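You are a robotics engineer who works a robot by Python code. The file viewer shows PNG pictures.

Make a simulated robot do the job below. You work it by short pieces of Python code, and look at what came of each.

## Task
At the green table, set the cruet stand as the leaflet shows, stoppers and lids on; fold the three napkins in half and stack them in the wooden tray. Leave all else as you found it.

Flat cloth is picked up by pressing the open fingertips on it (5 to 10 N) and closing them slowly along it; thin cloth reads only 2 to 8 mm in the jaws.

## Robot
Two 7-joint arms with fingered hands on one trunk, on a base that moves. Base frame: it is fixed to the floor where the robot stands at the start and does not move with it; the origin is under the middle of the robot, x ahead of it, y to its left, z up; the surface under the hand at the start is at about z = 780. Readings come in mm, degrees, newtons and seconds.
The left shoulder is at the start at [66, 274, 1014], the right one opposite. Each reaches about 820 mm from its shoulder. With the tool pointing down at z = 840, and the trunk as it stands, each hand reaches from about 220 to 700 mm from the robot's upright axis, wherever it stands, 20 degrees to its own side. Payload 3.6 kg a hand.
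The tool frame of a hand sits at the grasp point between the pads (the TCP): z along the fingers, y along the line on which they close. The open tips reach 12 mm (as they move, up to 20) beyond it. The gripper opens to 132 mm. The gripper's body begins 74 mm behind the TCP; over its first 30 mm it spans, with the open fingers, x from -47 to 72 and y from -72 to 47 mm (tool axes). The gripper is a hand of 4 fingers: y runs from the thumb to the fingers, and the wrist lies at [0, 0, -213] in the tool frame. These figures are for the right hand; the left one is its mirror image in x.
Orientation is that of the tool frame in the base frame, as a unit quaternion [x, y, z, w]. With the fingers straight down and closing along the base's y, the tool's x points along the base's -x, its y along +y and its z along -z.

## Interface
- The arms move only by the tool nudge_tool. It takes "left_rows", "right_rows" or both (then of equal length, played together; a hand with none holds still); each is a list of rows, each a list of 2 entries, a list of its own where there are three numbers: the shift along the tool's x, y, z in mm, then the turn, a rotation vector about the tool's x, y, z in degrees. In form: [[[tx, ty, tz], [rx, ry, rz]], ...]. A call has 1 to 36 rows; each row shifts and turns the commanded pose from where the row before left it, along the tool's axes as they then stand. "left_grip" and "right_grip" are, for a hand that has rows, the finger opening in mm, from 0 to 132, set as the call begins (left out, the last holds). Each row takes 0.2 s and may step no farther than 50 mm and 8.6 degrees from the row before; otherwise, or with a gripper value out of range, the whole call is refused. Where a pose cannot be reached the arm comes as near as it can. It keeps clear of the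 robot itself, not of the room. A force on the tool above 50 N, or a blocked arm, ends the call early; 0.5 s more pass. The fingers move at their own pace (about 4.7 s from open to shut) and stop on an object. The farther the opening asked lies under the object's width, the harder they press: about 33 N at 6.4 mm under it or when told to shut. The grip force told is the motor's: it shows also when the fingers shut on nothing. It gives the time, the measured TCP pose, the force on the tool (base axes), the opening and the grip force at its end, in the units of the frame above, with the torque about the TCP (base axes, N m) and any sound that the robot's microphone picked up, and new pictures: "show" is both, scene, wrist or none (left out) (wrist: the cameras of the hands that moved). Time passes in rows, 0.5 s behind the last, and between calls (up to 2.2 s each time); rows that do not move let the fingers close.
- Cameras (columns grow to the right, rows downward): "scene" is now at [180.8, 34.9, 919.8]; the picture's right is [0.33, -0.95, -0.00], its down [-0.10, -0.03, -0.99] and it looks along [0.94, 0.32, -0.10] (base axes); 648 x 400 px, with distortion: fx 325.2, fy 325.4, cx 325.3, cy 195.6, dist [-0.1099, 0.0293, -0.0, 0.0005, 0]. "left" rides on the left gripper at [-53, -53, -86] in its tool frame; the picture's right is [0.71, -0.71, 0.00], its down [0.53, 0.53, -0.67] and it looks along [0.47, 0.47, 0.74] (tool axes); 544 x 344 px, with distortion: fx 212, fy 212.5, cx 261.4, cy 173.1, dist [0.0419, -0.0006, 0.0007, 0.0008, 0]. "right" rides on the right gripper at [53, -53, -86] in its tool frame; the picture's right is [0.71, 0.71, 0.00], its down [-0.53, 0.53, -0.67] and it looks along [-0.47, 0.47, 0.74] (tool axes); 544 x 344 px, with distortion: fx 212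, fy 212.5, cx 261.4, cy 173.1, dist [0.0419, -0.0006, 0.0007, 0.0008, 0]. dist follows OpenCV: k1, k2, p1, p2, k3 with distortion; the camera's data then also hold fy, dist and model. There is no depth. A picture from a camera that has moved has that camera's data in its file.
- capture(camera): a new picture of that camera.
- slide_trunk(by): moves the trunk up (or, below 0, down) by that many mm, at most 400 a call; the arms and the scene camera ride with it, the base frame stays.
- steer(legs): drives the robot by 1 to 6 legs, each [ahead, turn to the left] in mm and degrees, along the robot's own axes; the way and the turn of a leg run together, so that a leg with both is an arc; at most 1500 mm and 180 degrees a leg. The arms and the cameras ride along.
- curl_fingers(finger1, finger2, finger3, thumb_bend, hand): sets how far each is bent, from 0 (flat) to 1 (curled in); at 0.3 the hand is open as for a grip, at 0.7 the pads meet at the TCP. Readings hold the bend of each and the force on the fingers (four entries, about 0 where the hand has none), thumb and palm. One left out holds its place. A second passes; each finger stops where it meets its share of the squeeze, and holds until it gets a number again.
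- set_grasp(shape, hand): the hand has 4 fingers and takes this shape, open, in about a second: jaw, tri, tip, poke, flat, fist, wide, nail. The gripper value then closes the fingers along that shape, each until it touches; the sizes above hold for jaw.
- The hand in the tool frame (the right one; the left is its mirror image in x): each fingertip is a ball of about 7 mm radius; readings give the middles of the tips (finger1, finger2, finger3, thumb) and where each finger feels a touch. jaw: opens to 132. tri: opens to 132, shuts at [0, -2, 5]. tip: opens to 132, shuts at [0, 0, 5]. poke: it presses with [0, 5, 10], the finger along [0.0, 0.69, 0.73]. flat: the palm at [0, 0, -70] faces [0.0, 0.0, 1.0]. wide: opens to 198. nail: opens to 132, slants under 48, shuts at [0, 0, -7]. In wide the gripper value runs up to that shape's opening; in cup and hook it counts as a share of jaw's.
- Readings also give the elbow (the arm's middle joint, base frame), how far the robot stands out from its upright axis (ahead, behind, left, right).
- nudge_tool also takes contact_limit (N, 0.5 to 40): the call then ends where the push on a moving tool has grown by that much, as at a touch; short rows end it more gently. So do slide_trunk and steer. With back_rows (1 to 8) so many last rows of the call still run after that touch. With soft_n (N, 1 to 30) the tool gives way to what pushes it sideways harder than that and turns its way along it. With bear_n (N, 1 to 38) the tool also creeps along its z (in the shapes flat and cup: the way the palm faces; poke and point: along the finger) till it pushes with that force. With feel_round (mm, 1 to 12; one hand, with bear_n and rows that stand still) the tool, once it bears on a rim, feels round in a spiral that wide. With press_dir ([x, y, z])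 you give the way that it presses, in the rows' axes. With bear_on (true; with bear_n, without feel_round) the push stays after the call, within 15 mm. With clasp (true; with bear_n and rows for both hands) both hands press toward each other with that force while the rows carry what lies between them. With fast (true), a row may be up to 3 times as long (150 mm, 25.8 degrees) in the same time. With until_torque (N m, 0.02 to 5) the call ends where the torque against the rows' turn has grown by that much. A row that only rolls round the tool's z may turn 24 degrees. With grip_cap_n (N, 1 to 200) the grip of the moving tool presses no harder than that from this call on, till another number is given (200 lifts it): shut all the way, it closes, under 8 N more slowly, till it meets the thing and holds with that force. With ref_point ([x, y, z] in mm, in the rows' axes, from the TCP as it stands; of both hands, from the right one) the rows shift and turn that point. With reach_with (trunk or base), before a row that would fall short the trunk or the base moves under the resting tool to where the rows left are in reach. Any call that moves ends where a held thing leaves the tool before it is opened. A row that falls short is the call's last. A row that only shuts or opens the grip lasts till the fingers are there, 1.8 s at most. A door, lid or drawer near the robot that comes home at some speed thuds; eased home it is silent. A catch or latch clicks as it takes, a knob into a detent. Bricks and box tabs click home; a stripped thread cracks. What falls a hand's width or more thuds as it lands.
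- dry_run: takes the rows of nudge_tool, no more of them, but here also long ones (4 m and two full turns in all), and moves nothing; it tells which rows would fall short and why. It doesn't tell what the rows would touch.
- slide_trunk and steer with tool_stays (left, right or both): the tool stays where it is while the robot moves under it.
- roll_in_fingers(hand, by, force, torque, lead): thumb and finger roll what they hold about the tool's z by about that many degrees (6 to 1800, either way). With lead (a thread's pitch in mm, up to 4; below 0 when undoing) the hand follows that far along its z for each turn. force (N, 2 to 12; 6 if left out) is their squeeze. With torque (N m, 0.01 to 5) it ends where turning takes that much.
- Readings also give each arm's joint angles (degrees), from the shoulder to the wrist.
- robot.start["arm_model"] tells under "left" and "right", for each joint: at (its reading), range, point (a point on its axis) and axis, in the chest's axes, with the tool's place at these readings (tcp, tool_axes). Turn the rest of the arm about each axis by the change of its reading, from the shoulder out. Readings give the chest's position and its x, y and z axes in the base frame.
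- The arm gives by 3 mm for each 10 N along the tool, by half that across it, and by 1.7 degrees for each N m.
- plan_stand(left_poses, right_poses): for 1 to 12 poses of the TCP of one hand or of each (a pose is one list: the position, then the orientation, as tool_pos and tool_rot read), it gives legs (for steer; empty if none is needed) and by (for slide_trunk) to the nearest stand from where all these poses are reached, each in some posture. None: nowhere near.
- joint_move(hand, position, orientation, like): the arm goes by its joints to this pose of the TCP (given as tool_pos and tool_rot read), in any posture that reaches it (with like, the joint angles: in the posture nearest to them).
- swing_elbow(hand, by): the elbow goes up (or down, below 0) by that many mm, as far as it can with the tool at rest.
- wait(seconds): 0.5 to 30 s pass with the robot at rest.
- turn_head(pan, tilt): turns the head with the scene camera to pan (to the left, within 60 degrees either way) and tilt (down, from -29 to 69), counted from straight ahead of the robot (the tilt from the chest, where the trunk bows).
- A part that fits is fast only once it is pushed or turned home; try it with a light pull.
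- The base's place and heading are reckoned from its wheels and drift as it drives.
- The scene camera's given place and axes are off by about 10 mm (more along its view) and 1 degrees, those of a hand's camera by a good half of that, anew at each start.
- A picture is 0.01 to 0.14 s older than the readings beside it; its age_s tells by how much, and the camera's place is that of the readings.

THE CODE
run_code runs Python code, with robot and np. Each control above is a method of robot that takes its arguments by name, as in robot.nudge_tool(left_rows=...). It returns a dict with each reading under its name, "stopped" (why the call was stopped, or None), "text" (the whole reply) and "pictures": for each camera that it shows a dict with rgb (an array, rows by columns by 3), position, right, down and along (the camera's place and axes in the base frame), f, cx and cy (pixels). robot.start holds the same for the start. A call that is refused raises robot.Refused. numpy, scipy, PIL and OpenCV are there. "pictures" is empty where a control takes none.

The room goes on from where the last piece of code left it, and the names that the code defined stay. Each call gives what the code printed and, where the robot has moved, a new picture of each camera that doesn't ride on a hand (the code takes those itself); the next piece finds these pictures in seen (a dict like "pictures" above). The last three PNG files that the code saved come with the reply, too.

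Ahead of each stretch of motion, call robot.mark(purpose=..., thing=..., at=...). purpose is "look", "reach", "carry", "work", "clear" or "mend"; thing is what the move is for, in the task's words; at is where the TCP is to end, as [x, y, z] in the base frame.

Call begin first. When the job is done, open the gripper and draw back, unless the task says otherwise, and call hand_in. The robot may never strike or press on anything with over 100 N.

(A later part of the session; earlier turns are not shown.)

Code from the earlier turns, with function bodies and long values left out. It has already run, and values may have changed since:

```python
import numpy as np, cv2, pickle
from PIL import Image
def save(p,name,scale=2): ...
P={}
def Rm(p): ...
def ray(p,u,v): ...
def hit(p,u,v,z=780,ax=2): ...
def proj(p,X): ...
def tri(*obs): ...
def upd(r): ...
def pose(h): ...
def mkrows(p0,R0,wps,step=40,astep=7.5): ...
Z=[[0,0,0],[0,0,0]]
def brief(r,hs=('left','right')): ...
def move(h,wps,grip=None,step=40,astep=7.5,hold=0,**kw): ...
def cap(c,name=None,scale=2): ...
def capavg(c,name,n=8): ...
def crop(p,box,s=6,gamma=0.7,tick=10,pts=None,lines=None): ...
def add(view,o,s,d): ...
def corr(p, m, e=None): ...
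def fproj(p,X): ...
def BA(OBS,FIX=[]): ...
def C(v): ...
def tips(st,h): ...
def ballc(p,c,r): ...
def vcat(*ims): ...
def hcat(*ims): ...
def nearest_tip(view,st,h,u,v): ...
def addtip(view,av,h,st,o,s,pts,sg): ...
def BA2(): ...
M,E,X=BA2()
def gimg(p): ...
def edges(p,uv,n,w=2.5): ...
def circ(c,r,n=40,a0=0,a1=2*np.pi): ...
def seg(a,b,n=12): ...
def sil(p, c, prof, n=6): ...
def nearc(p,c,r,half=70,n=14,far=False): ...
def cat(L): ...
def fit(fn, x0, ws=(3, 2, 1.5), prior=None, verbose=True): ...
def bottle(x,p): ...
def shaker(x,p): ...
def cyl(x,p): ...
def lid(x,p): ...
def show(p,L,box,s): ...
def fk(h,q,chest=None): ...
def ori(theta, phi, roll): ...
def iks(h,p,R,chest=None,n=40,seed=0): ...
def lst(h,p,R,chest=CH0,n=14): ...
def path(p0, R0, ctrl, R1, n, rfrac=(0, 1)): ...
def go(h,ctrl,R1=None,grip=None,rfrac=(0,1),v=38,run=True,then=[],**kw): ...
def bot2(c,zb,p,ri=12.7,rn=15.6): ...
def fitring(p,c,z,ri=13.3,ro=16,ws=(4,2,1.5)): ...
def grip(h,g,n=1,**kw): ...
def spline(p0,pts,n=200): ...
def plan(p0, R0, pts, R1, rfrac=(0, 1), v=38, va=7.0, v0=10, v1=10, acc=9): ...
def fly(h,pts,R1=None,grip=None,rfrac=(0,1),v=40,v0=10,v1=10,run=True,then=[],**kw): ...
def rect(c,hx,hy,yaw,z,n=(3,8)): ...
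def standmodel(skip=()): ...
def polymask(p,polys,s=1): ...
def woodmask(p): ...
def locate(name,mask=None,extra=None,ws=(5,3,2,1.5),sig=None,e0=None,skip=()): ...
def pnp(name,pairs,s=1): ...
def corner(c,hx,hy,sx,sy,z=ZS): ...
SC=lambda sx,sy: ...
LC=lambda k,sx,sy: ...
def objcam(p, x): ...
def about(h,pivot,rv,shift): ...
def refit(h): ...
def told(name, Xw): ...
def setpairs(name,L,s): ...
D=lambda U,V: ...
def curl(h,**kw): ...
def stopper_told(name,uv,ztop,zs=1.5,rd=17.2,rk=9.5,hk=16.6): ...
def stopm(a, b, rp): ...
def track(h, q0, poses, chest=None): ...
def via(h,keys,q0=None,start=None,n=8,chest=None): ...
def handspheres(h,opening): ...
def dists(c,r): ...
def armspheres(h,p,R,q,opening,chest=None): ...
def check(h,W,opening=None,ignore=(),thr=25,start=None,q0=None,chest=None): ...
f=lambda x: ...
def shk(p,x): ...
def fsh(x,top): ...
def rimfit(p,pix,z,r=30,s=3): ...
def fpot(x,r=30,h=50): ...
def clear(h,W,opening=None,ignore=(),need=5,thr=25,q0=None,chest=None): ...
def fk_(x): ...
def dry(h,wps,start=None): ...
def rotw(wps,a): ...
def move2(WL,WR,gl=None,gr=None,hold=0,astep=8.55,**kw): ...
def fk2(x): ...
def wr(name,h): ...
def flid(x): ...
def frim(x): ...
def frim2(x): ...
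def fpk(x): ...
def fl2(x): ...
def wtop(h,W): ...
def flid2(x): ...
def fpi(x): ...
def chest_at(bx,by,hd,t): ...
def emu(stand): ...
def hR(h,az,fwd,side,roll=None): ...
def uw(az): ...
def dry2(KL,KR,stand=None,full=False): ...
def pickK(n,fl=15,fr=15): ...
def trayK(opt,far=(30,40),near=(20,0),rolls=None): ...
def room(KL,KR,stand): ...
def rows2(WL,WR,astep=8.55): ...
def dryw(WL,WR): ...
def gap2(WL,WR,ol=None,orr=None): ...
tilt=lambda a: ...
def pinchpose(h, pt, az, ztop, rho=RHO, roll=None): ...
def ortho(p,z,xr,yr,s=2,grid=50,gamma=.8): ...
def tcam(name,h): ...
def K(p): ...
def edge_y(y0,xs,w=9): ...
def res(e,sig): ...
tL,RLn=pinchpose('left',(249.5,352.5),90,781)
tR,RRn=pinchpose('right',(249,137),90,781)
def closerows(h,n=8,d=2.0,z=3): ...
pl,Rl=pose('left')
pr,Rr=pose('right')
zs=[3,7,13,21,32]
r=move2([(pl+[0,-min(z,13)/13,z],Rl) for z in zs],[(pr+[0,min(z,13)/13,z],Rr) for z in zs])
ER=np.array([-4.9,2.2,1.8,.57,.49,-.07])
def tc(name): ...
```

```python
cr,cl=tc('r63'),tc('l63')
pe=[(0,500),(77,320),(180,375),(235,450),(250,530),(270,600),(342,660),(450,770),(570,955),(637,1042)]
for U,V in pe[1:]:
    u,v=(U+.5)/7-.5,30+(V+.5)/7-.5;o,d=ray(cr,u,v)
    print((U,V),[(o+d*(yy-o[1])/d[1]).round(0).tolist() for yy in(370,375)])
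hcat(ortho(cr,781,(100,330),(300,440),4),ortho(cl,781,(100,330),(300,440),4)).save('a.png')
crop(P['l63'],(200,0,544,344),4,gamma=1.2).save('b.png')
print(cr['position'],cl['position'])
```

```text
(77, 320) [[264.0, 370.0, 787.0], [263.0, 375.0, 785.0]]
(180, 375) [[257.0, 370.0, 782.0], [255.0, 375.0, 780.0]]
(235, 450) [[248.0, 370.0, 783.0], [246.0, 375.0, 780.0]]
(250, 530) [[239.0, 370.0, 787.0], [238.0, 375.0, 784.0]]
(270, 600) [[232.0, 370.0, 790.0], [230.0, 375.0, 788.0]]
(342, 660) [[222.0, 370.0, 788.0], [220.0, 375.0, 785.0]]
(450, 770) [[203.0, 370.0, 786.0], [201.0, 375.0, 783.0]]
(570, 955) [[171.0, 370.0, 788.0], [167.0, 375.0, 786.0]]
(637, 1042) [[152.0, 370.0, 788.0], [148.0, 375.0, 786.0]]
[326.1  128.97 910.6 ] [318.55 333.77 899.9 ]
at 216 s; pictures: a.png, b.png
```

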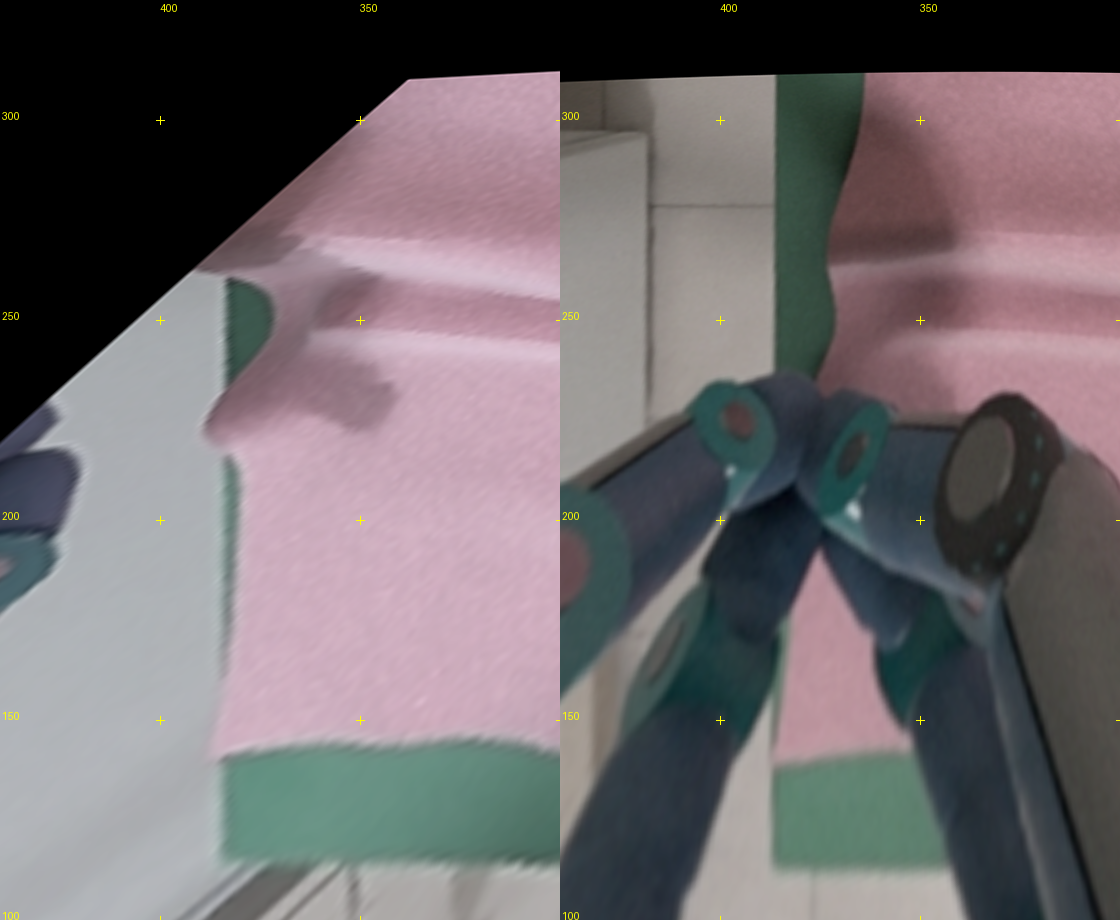

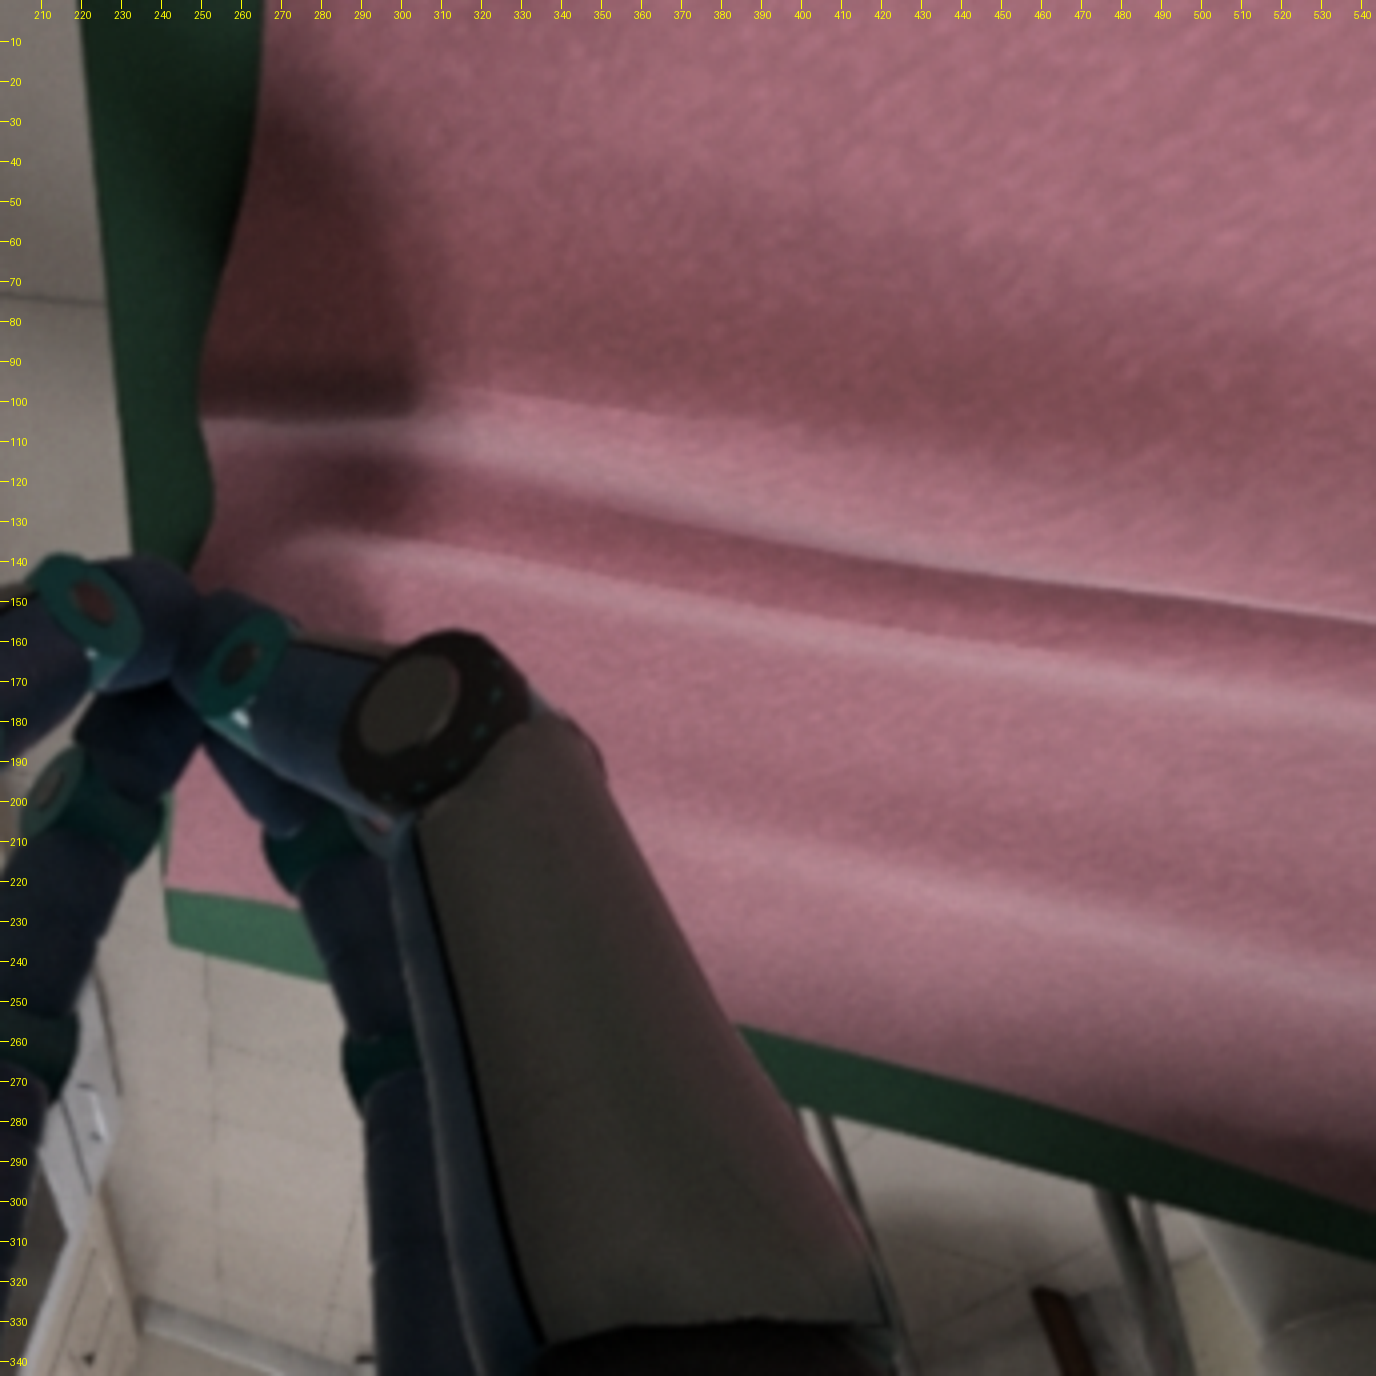

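```python
cL=np.array([246,359,794.5]);cR=np.array([253.5,140.3,797])
robot.mark(purpose='mend',thing='pink napkin',at=list(cL))
r=move2([(cL+[0,0,8],RLn,12),(cL,RLn,5)],[(cR+[0,0,8],RRn,12),(cR,RRn,5)])
r=upd(robot.nudge_tool(left_rows=[Z]*3,right_rows=[Z]*3,bear_n=5));brief(r)
r=upd(robot.nudge_tool(left_rows=closerows('left',10,-2.0,1),right_rows=closerows('right',10,-2.0,1),left_grip=62,right_grip=62,bear_n=5));brief(r)
capavg('left','l64',6);capavg('right','r64',6)
vcat(Image.fromarray(P['l64']['rgb']).resize((1088,688)),Image.fromarray(P['r64']['rgb']).resize((1088,688))).save('b.png')
hcat(ortho(tc('l64'),781,(100,320),(200,400),3.5),ortho(tc('r64'),781,(100,320),(90,290),3.5)).save('a.png')
```

```text
t 217.0 stopped None
left [246.5, 359.1, 793.6] [-0.38, 0.915, 0.122, 0.051] F [0.6, 1.1, 0.3] T [-0.16, 0.09, 0.05] open 1.8 g 16.6 ff [0.1, 0.0, 0.1, 0.0, 0.1, 0.0] q [43.3, 68.1, -58.4, 137.8, -119.0, 101.4, 21.1] elb [107.0, 555.9, 1023.9]
right [253.4, 139.9, 796.5] [0.916, -0.379, -0.049, -0.12] F [0.7, 0.0, -0.1] T [0.01, 0.09, 0.04] open 0.0 g 19.6 ff [0.1, 0.0, 0.0, 0.0, 0.1, 0.0] q [75.8, 8.6, -79.7, 105.9, 62.8, -77.8, -103.7] elb [374.9, -177.0, 1011.0]
["left joints allow a turn about the tool's z of: [200.0, -160.0]", "right joints allow a turn about the tool's z of: [170.0, -80.0]"]
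t 217.9 stopped None
left [246.3, 359.2, 793.2] [-0.38, 0.915, 0.121, 0.052] F [-0.1, -0.6, 5.0] T [-0.16, 0.09, 0.03] open 0.0 g 19.8 ff [0.0, 0.1, 0.0, 0.1, 0.0, 0.1] q [43.1, 68.2, -58.4, 137.7, -119.3, 101.2, 21.0] elb [105.9, 556.3, 1024.0]
right [253.3, 140.8, 795.2] [0.916, -0.379, -0.049, -0.121] F [0.4, -1.9, 5.5] T [-0.02, 0.06, 0.04] open 0.0 g 20.3 ff [0.1, 0.0, 0.0, 0.0, 0.0, 0.0] q [75.7, 8.4, -79.8, 105.5, 62.7, -77.5, -103.9] elb [374.9, -175.9, 1010.1]
["left joints allow a turn about the tool's z of: [200.0, -160.0]", "right joints allow a turn about the tool's z of: [170.0, -80.0]"]
t 220.6 stopped None
left [246.5, 379.0, 797.5] [-0.38, 0.916, 0.119, 0.048] F [0.1, 0.4, 6.7] T [-0.25, 0.11, 0.01] open 61.6 g 0.0 ff [0.0, 0.0, 0.5, 0.0, 0.8, 0.0] q [42.1, 72.5, -56.8, 137.2, -117.6, 98.2, 17.4] elb [89.8, 566.0, 1040.0]
right [253.7, 158.5, 802.6] [0.916, -0.38, -0.046, -0.119] F [0.9, -1.7, 2.0] T [-0.03, 0.0, 0.0] open 63.8 g 0.1 ff [0.4, 0.0, 0.1, 0.1, 0.0, 0.0] q [77.3, 5.6, -78.8, 101.7, 64.0, -78.1, -104.6] elb [369.9, -159.9, 1016.0]
["left joints allow a turn about the tool's z of: [200.0, -160.0]", "right joints allow a turn about the tool's z of: [160.0, -70.0]"]
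at 221 s; pictures: scene, b.png, a.png
```

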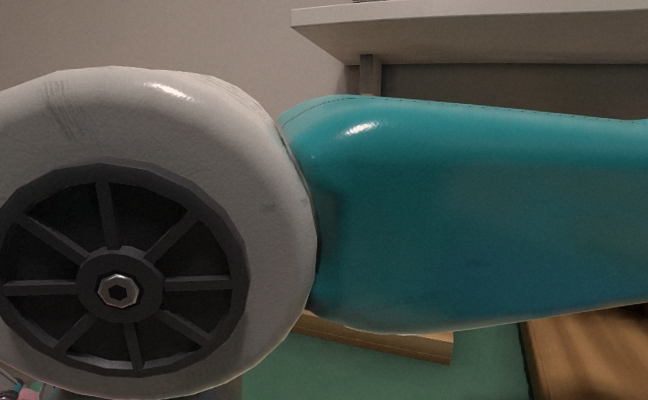

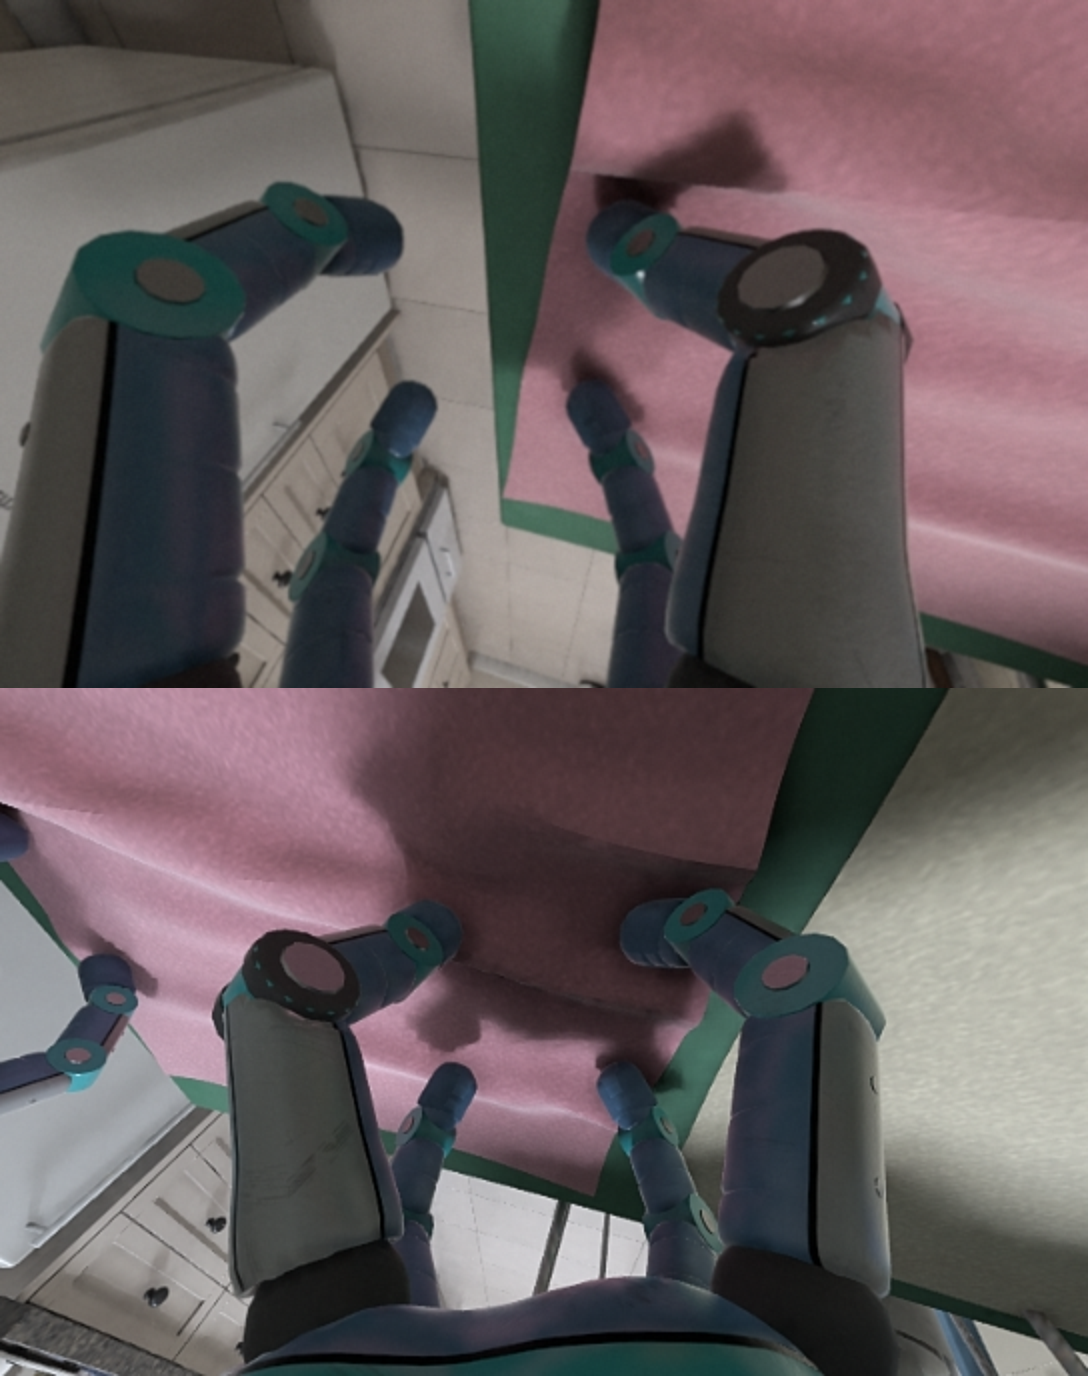

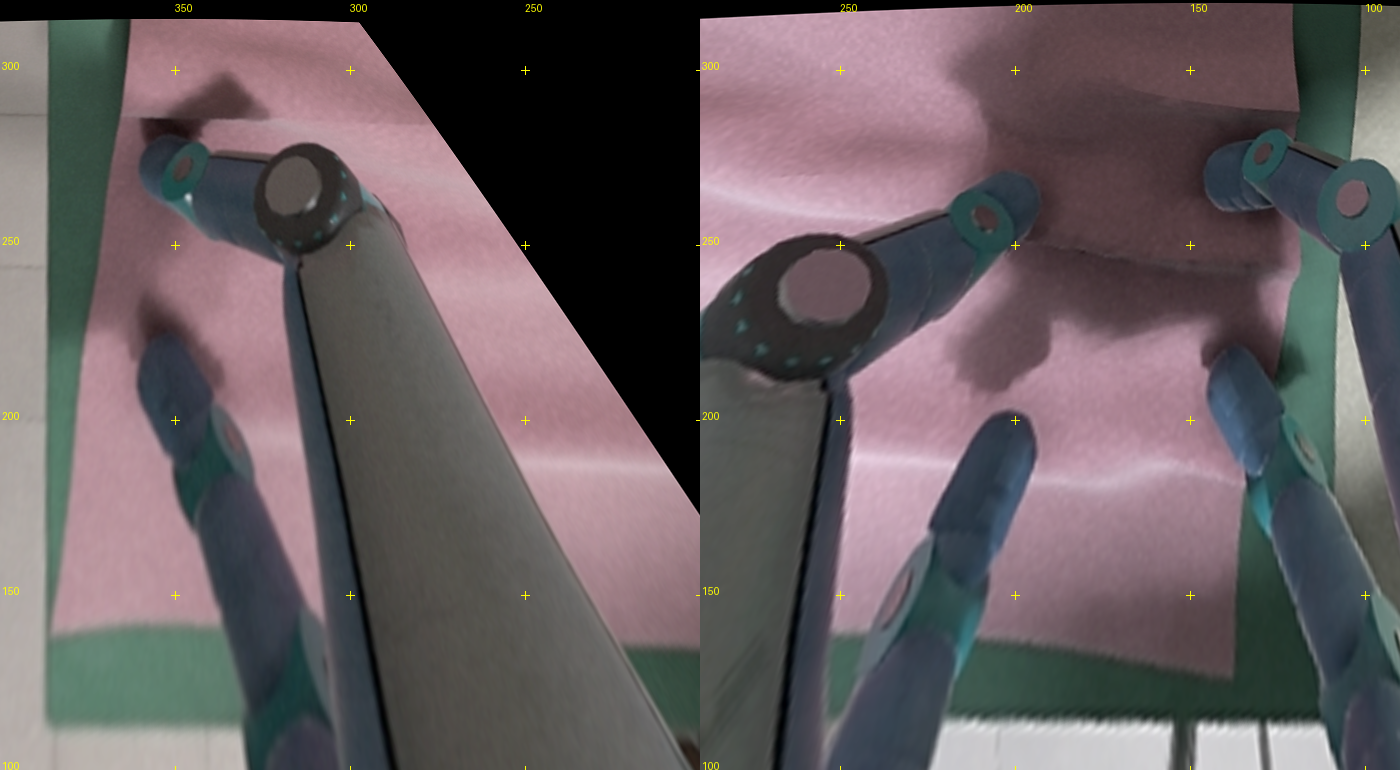

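```python
OP=92;RHO=OP/2+7
tL,_=pinchpose('left',(249.5,350.5),90,781,RHO);tR,_=pinchpose('right',(249,139),90,781,RHO);tR=tR+[0,0,.8];print(tL,tR)
pl,Rl=pose('left');pr,Rr=pose('right')
robot.mark(purpose='mend',thing='pink napkin',at=list(tL))
mk=lambda p,t,R:[(p+(t-p)*f+[0,0,z],R) for f,z in((.1,5),(.3,8),(.5,8),(.7,8),(.9,7),(1,5),(1,3))]
r=move2(mk(pl,tL,RLn),mk(pr,tR,RRn),gl=OP,gr=OP)
r=upd(robot.nudge_tool(left_rows=[Z]*5,right_rows=[Z]*5,bear_n=7));brief(r)
capavg('left','l65',4);capavg('right','r65',4)
robot.mark(purpose='work',thing='pink napkin',at=list(tL+[0,-28,-7]))
r=upd(robot.nudge_tool(left_rows=closerows('left',6,2.0,1),right_rows=closerows('right',6,2.0,1),left_grip=58,right_grip=58,bear_n=7));brief(r)
capavg('left','l66',6);capavg('right','r66',6)
f2=lambda n:Image.fromarray(P[n]['rgb']).resize((816,516))
vcat(hcat(f2('l65'),f2('r65')),hcat(f2('l66'),f2('r66'))).save('b.png')
hcat(ortho(tc('l66'),781,(100,320),(200,400),3.5),ortho(tc('r66'),781,(100,320),(90,290),3.5)).save('a.png')
```

```text
[246.2  386.41 800.03] [254.   171.41 802.83]
t 223.0 stopped None
left [246.1, 386.6, 800.6] [-0.381, 0.915, 0.121, 0.048] F [0.7, 0.9, 0.7] T [-0.17, 0.12, 0.04] open 93.8 g 9.1 ff [0.0, 0.1, 0.0, 0.0, 0.0, 0.0] q [41.9, 74.1, -56.1, 137.3, -116.9, 97.6, 16.4] elb [84.9, 568.8, 1046.1]
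right [254.1, 172.0, 805.4] [0.916, -0.379, -0.055, -0.121] F [0.2, -0.2, -0.2] T [0.04, 0.02, 0.03] open 90.8 g 0.1 ff [0.0, 0.0, 0.1, 0.0, 0.0, 0.1] q [77.8, 4.0, -77.9, 98.9, 65.0, -77.2, -106.1] elb [367.0, -151.0, 1017.1]
["left joints allow a turn about the tool's z of: [190.0, -160.0]", "right joints allow a turn about the tool's z of: [150.0, -70.0]"]
t 224.7 stopped None
left [246.9, 387.1, 800.5] [-0.38, 0.916, 0.118, 0.049] F [2.8, 1.8, 9.6] T [-0.41, 0.46, 0.07] open 90.5 g 0.0 ff [0.0, 0.1, 4.8, 0.0, 0.1, 0.0] q [41.7, 74.3, -56.0, 137.0, -117.0, 97.1, 15.8] elb [83.9, 569.2, 1047.0]
right [253.7, 172.9, 803.5] [0.916, -0.379, -0.051, -0.12] F [0.0, -1.2, 6.4] T [-0.16, -0.25, -0.01] open 90.5 g 0.0 ff [3.1, 0.0, 0.0, 0.0, 0.1, 0.0] q [77.9, 3.6, -78.3, 98.4, 64.7, -77.3, -106.0] elb [366.0, -149.1, 1016.8]
["left joints allow a turn about the tool's z of: [190.0, -160.0]", "right joints allow a turn about the tool's z of: [150.0, -70.0]"]
t 226.7 stopped stopped in row 7 (left hand): the held thing left the tool; the commanded pose is now the measured one
left [246.2, 375.9, 795.7] [-0.38, 0.916, 0.121, 0.051] F [0.0, 3.3, 6.2] T [-0.2, 0.1, 0.03] open 55.0 g 0.1 ff [0.0, 0.1, 0.3, 0.0, 1.0, 0.1] q [42.1, 71.6, -57.1, 137.4, -118.5, 99.1, 18.2] elb [93.1, 563.9, 1035.9]
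right [255.7, 162.3, 800.5] [0.917, -0.378, -0.048, -0.122] F [1.2, -0.5, 2.5] T [-0.07, -0.08, 0.02] open 56.2 g 0.0 ff [0.7, 0.0, 0.1, 0.1, 0.0, 0.0] q [77.3, 5.3, -78.9, 100.7, 64.1, -77.2, -105.6] elb [369.0, -157.8, 1015.9]
["left joints allow a turn about the tool's z of: [200.0, -160.0]", "right joints allow a turn about the tool's z of: [160.0, -70.0]", 'stopped in row 7 (left hand): the held thing left the tool; the commanded pose is now the measured one']
at 227 s; pictures: scene, b.png, a.png
```

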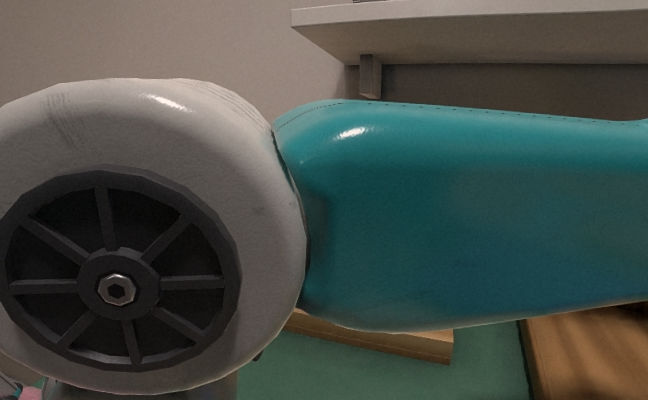

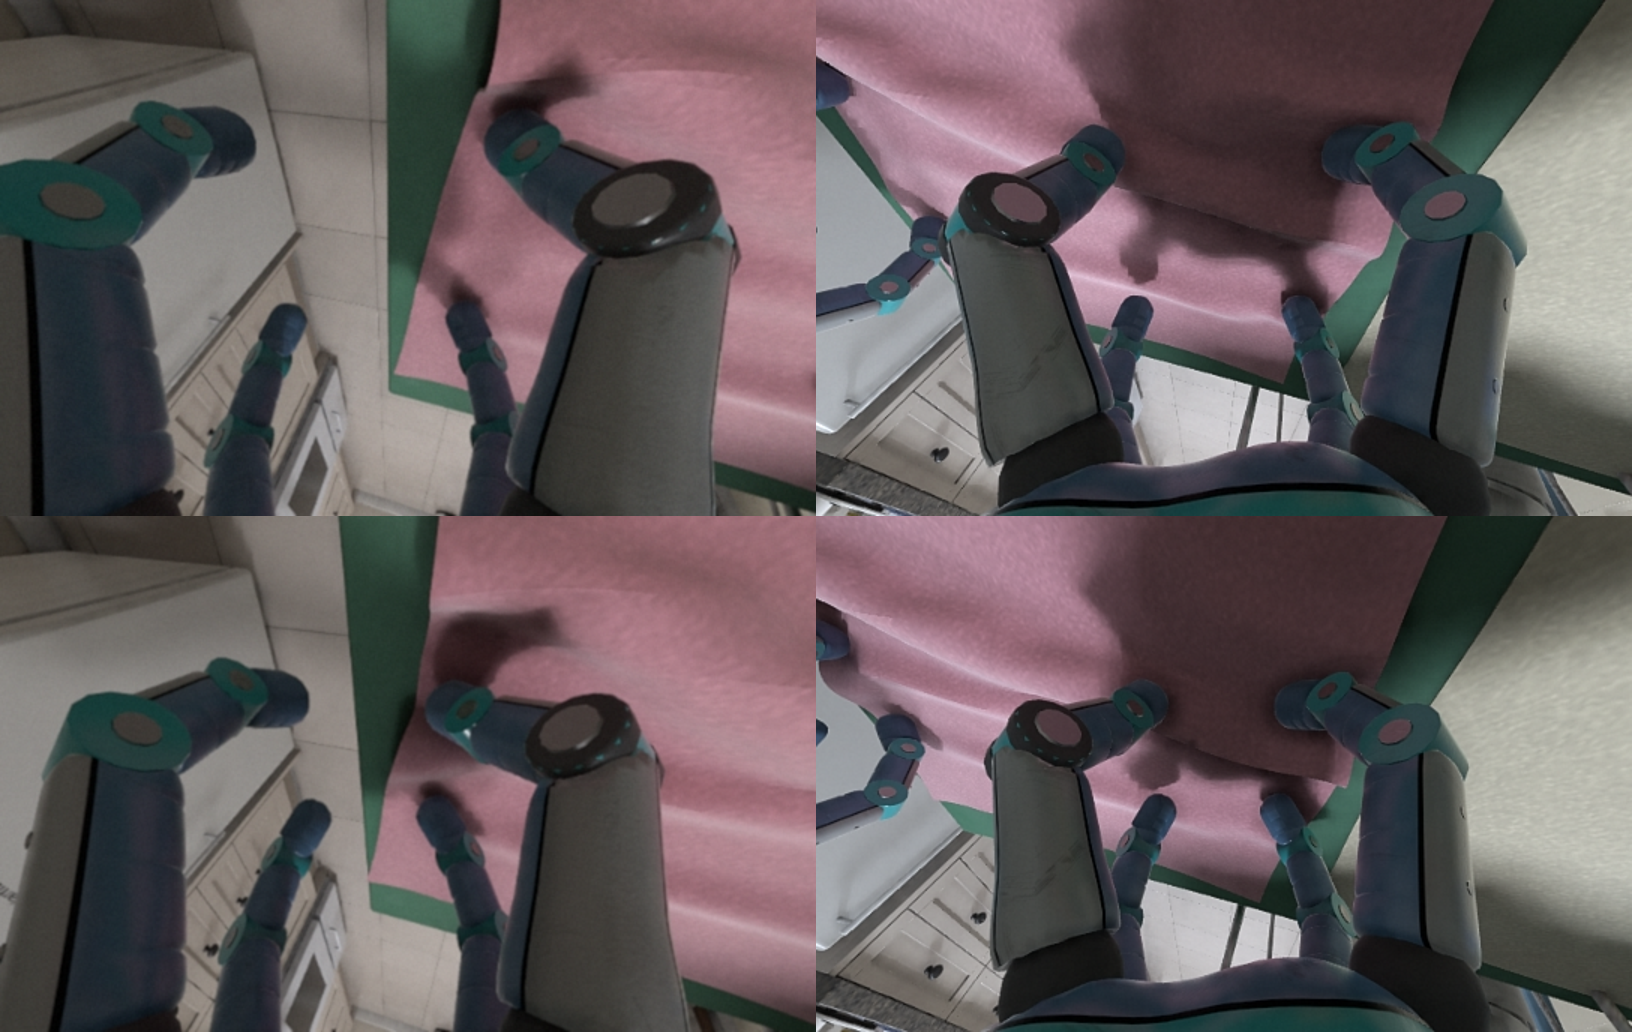

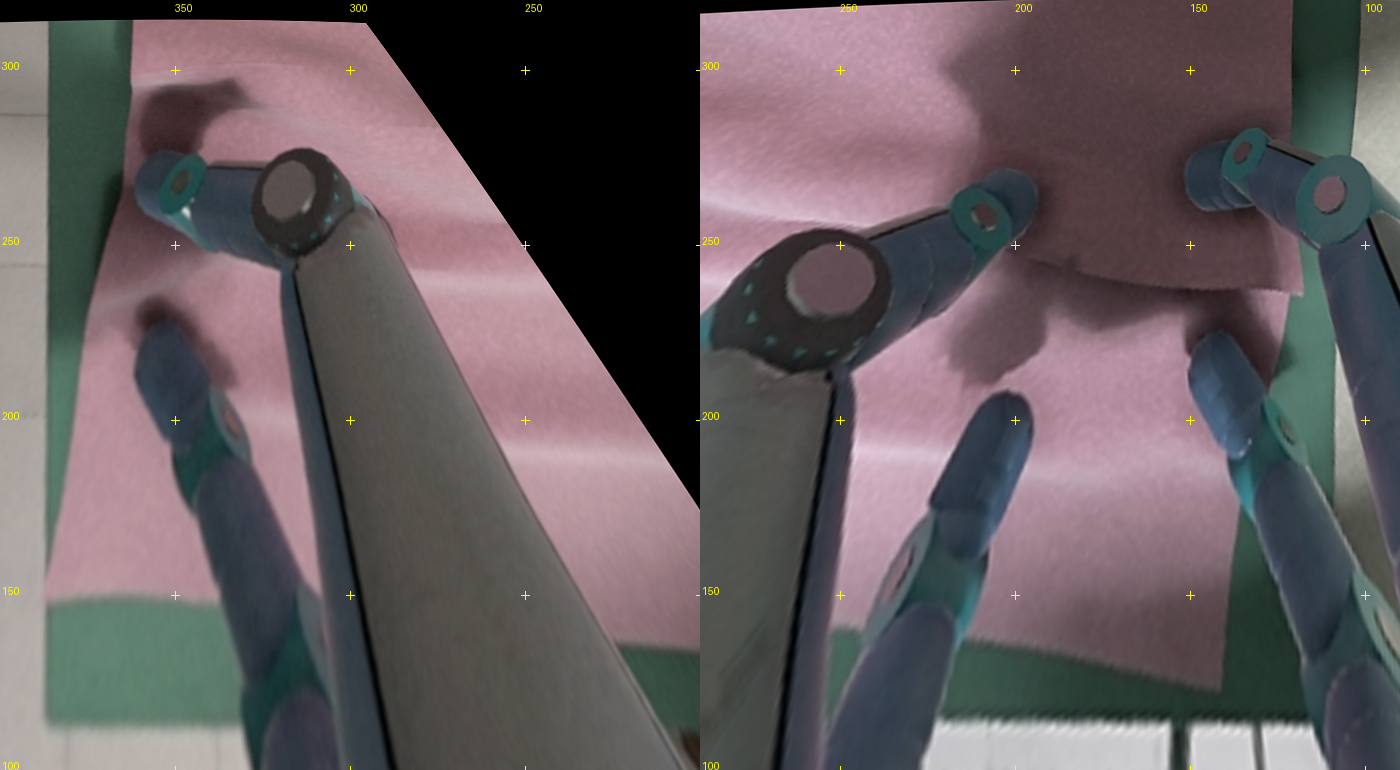

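```python
def trow(h,sh=(0,0,0),rv=(0,0,0)):
    R=pose(h)[1];return [[round(float(v),3) for v in R.inv().apply(sh)],[round(float(v),3) for v in R.inv().apply(rv)]]
robot.mark(purpose='work',thing='pink napkin',at=[246,360,793])
r=upd(robot.nudge_tool(left_rows=[trow('left',rv=[0,.5,0])]+[Z]*4,right_rows=[trow('right',sh=[-1.5,0,0],rv=[0,-1.8,0])]+[Z]*4,bear_n=8));brief(r)
r=upd(robot.nudge_tool(left_rows=closerows('left',5,2.0,1),right_rows=closerows('right',5,2.0,1),left_grip=27,right_grip=27,bear_n=8));brief(r)
capavg('left','l67',6);capavg('right','r67',6)
vcat(Image.fromarray(P['l67']['rgb']).resize((1088,688)),Image.fromarray(P['r67']['rgb']).resize((1088,688))).save('b.png')
hcat(crop(P['l67'],(160,60,370,270),4),crop(P['r67'],(160,60,370,270),4)).save('a.png')
```

```text
t 228.1 stopped None
left [246.3, 376.3, 797.5] [-0.38, 0.916, 0.12, 0.049] F [0.3, 5.4, 10.8] T [-0.33, 0.07, 0.02] open 57.8 g 0.1 ff [0.1, 0.1, 1.3, 0.0, 1.4, 0.1] q [42.2, 71.8, -56.8, 137.3, -117.8, 99.0, 17.9] elb [93.1, 564.9, 1036.9]
right [254.0, 162.2, 799.5] [0.918, -0.375, -0.039, -0.126] F [0.5, -2.9, 6.9] T [-0.18, 0.13, 0.1] open 57.3 g 0.0 ff [0.3, 2.4, 0.0, 0.0, 0.1, 0.1] q [77.6, 4.9, -79.6, 101.1, 62.8, -77.6, -104.6] elb [369.0, -156.0, 1017.0]
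["left joints allow a turn about the tool's z of: [200.0, -160.0]", "right joints allow a turn about the tool's z of: [150.0, -80.0]"]
t 229.7 stopped stopped in row 6 (right hand): the held thing left the tool; the commanded pose is now the measured one
left [246.1, 368.5, 790.4] [-0.379, 0.916, 0.121, 0.047] F [0.3, 1.3, 1.0] T [-0.17, 0.09, 0.04] open 22.9 g 4.6 ff [0.0, 0.0, 0.1, 0.0, 0.0, 0.0] q [42.2, 69.7, -57.9, 137.0, -119.0, 99.9, 19.1] elb [99.1, 560.1, 1028.0]
right [253.7, 156.1, 795.9] [0.917, -0.376, -0.038, -0.129] F [0.3, 1.7, 4.1] T [-0.01, -0.01, 0.01] open 25.6 g 0.1 ff [0.8, 0.2, 0.0, 0.0, 0.0, 0.0] q [77.0, 6.0, -80.2, 103.0, 61.6, -77.3, -103.6] elb [370.0, -162.1, 1013.8]
["left joints allow a turn about the tool's z of: [200.0, -160.0]", "right joints allow a turn about the tool's z of: [160.0, -80.0]", 'stopped in row 6 (right hand): the held thing left the tool; the commanded pose is now the measured one']
at 231 s; pictures: scene, b.png, a.png
```

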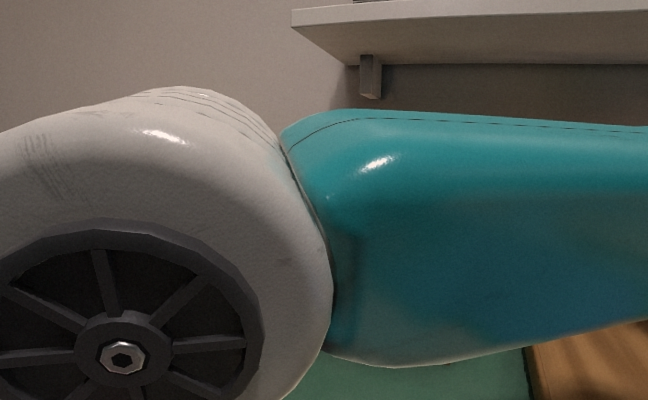

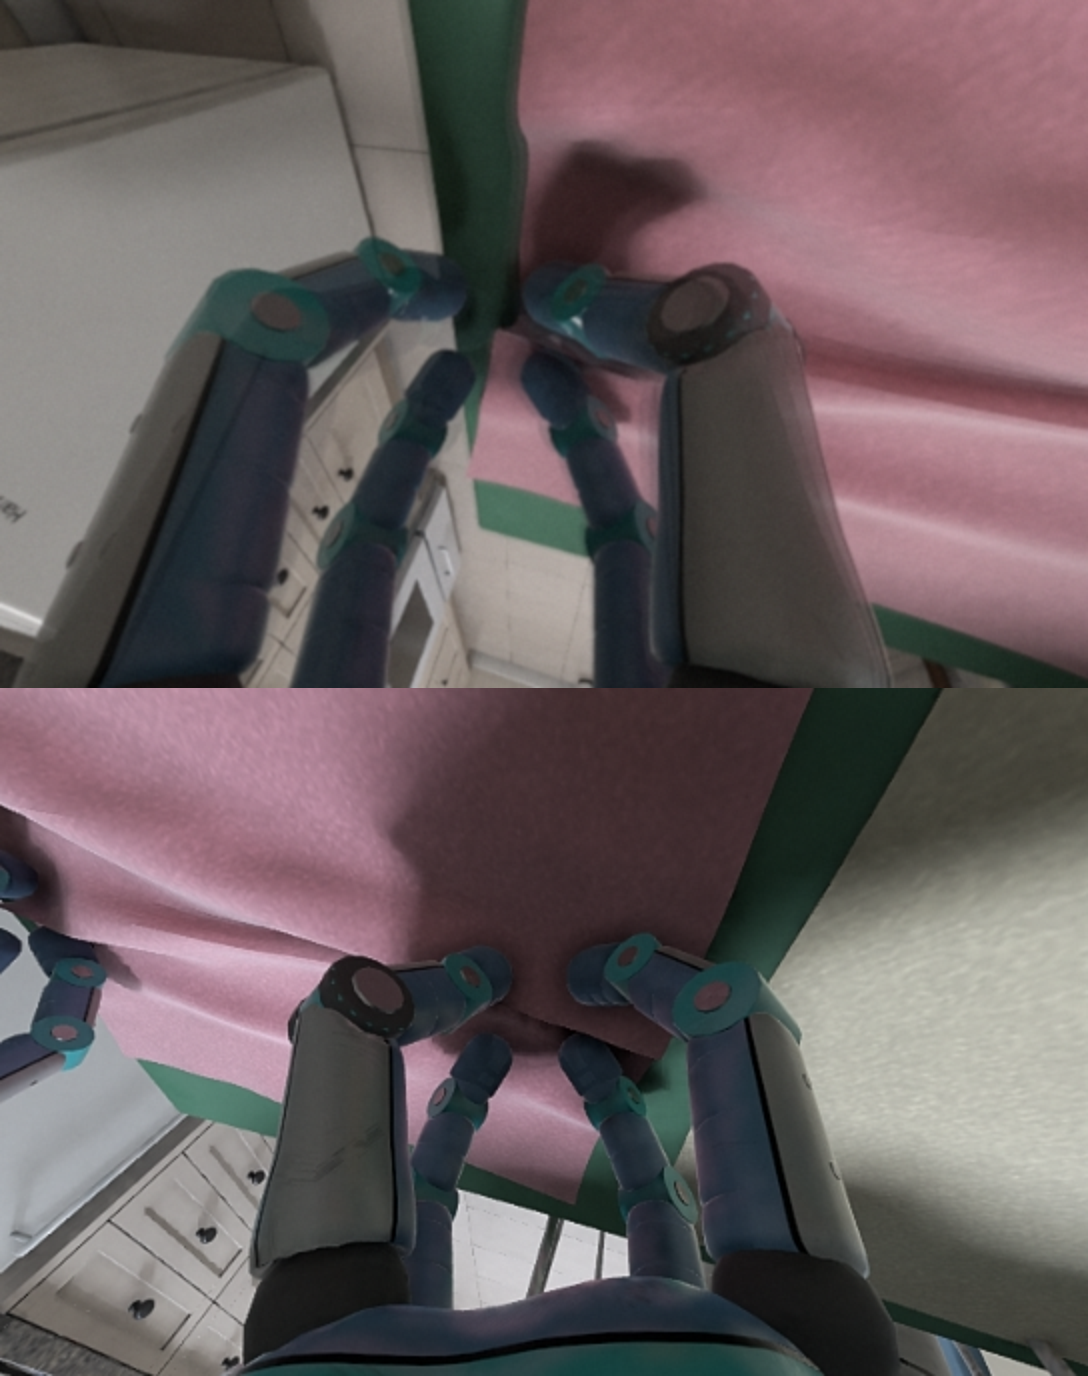

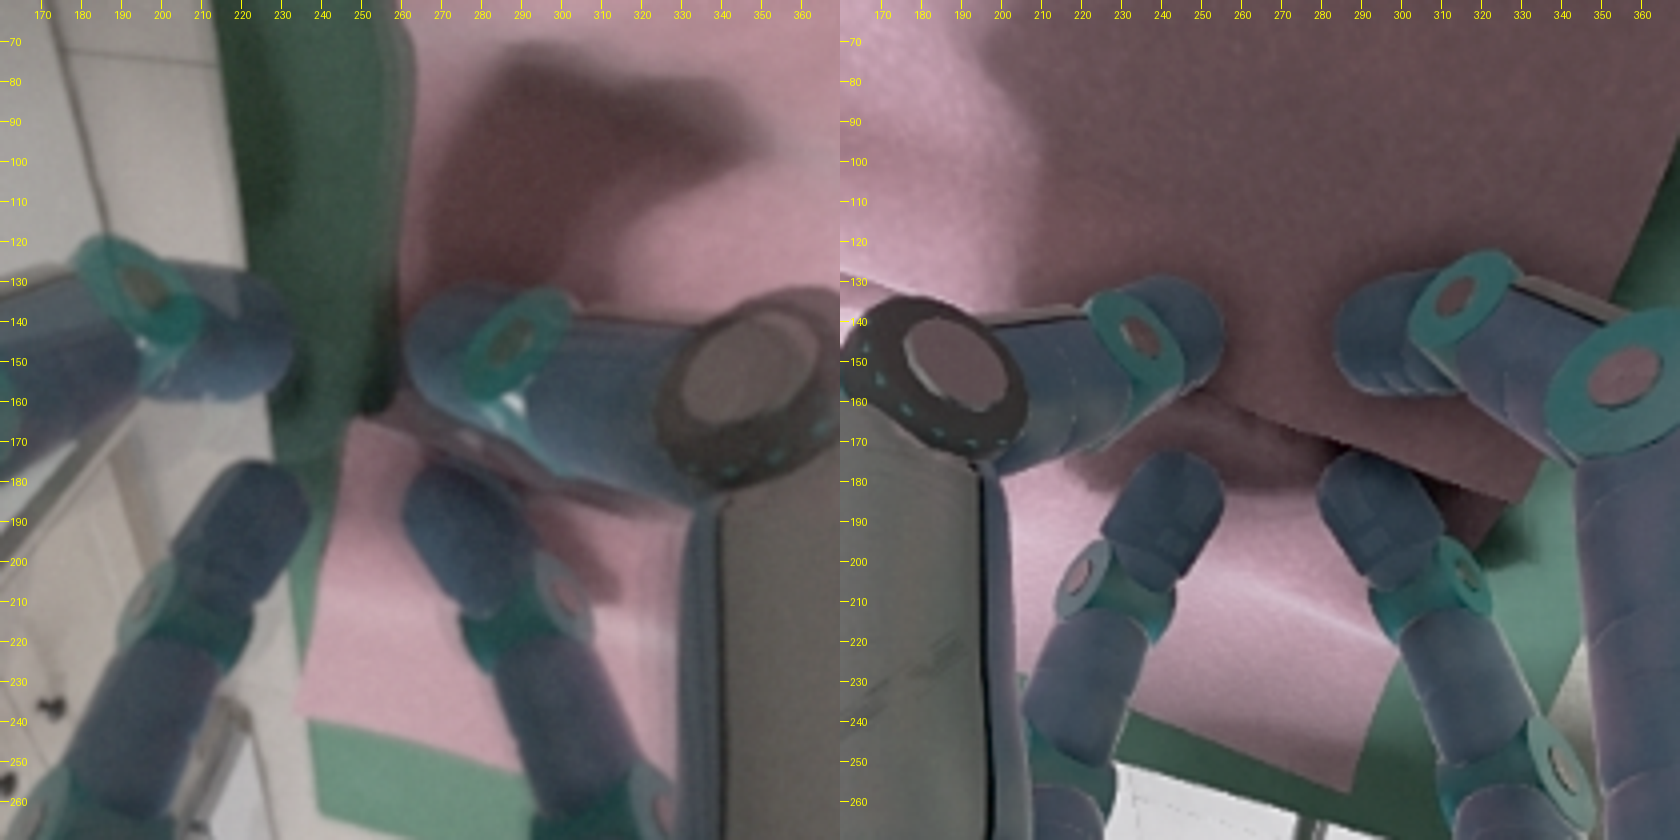

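```python
print(r['left_fingertips'],r['right_fingertips'],r.get('left_touch'),r.get('right_touch'),r['left_bend'],r['right_bend'])
x_=robot.capture(camera='left');print(x_['text'][:1500])
capavg('left','l67',8);capavg('right','r67',8)
hcat(crop(P['l67'],(200,90,340,230),6,gamma=.55),crop(P['r67'],(0,70,100,210),6,gamma=.6)).save('a.png')
hcat(ortho(tc('l67'),781,(100,320),(200,400),3.5),ortho(tc('r67'),781,(100,320),(90,290),3.5)).save('b.png')
```

```text
[[-10.0, -0.2, 1.8], [-0.6, 11.6, 1.5], [11.9, -0.9, 1.5], [-0.2, -12.4, 2.0]] [[18.8, -0.1, 5.6], [-0.3, 18.2, 5.3], [-21.5, -0.2, 6.5], [0.0, -20.3, 5.8]] None [[18.3, 4.5, 11.8], [3.9, 15.9, 12.2], None, None] [0.7, 0.69, 0.69, 0.64] [0.63, 0.64, 0.6, 0.62]
taken
at 231 s; pictures: a.png, b.png
```

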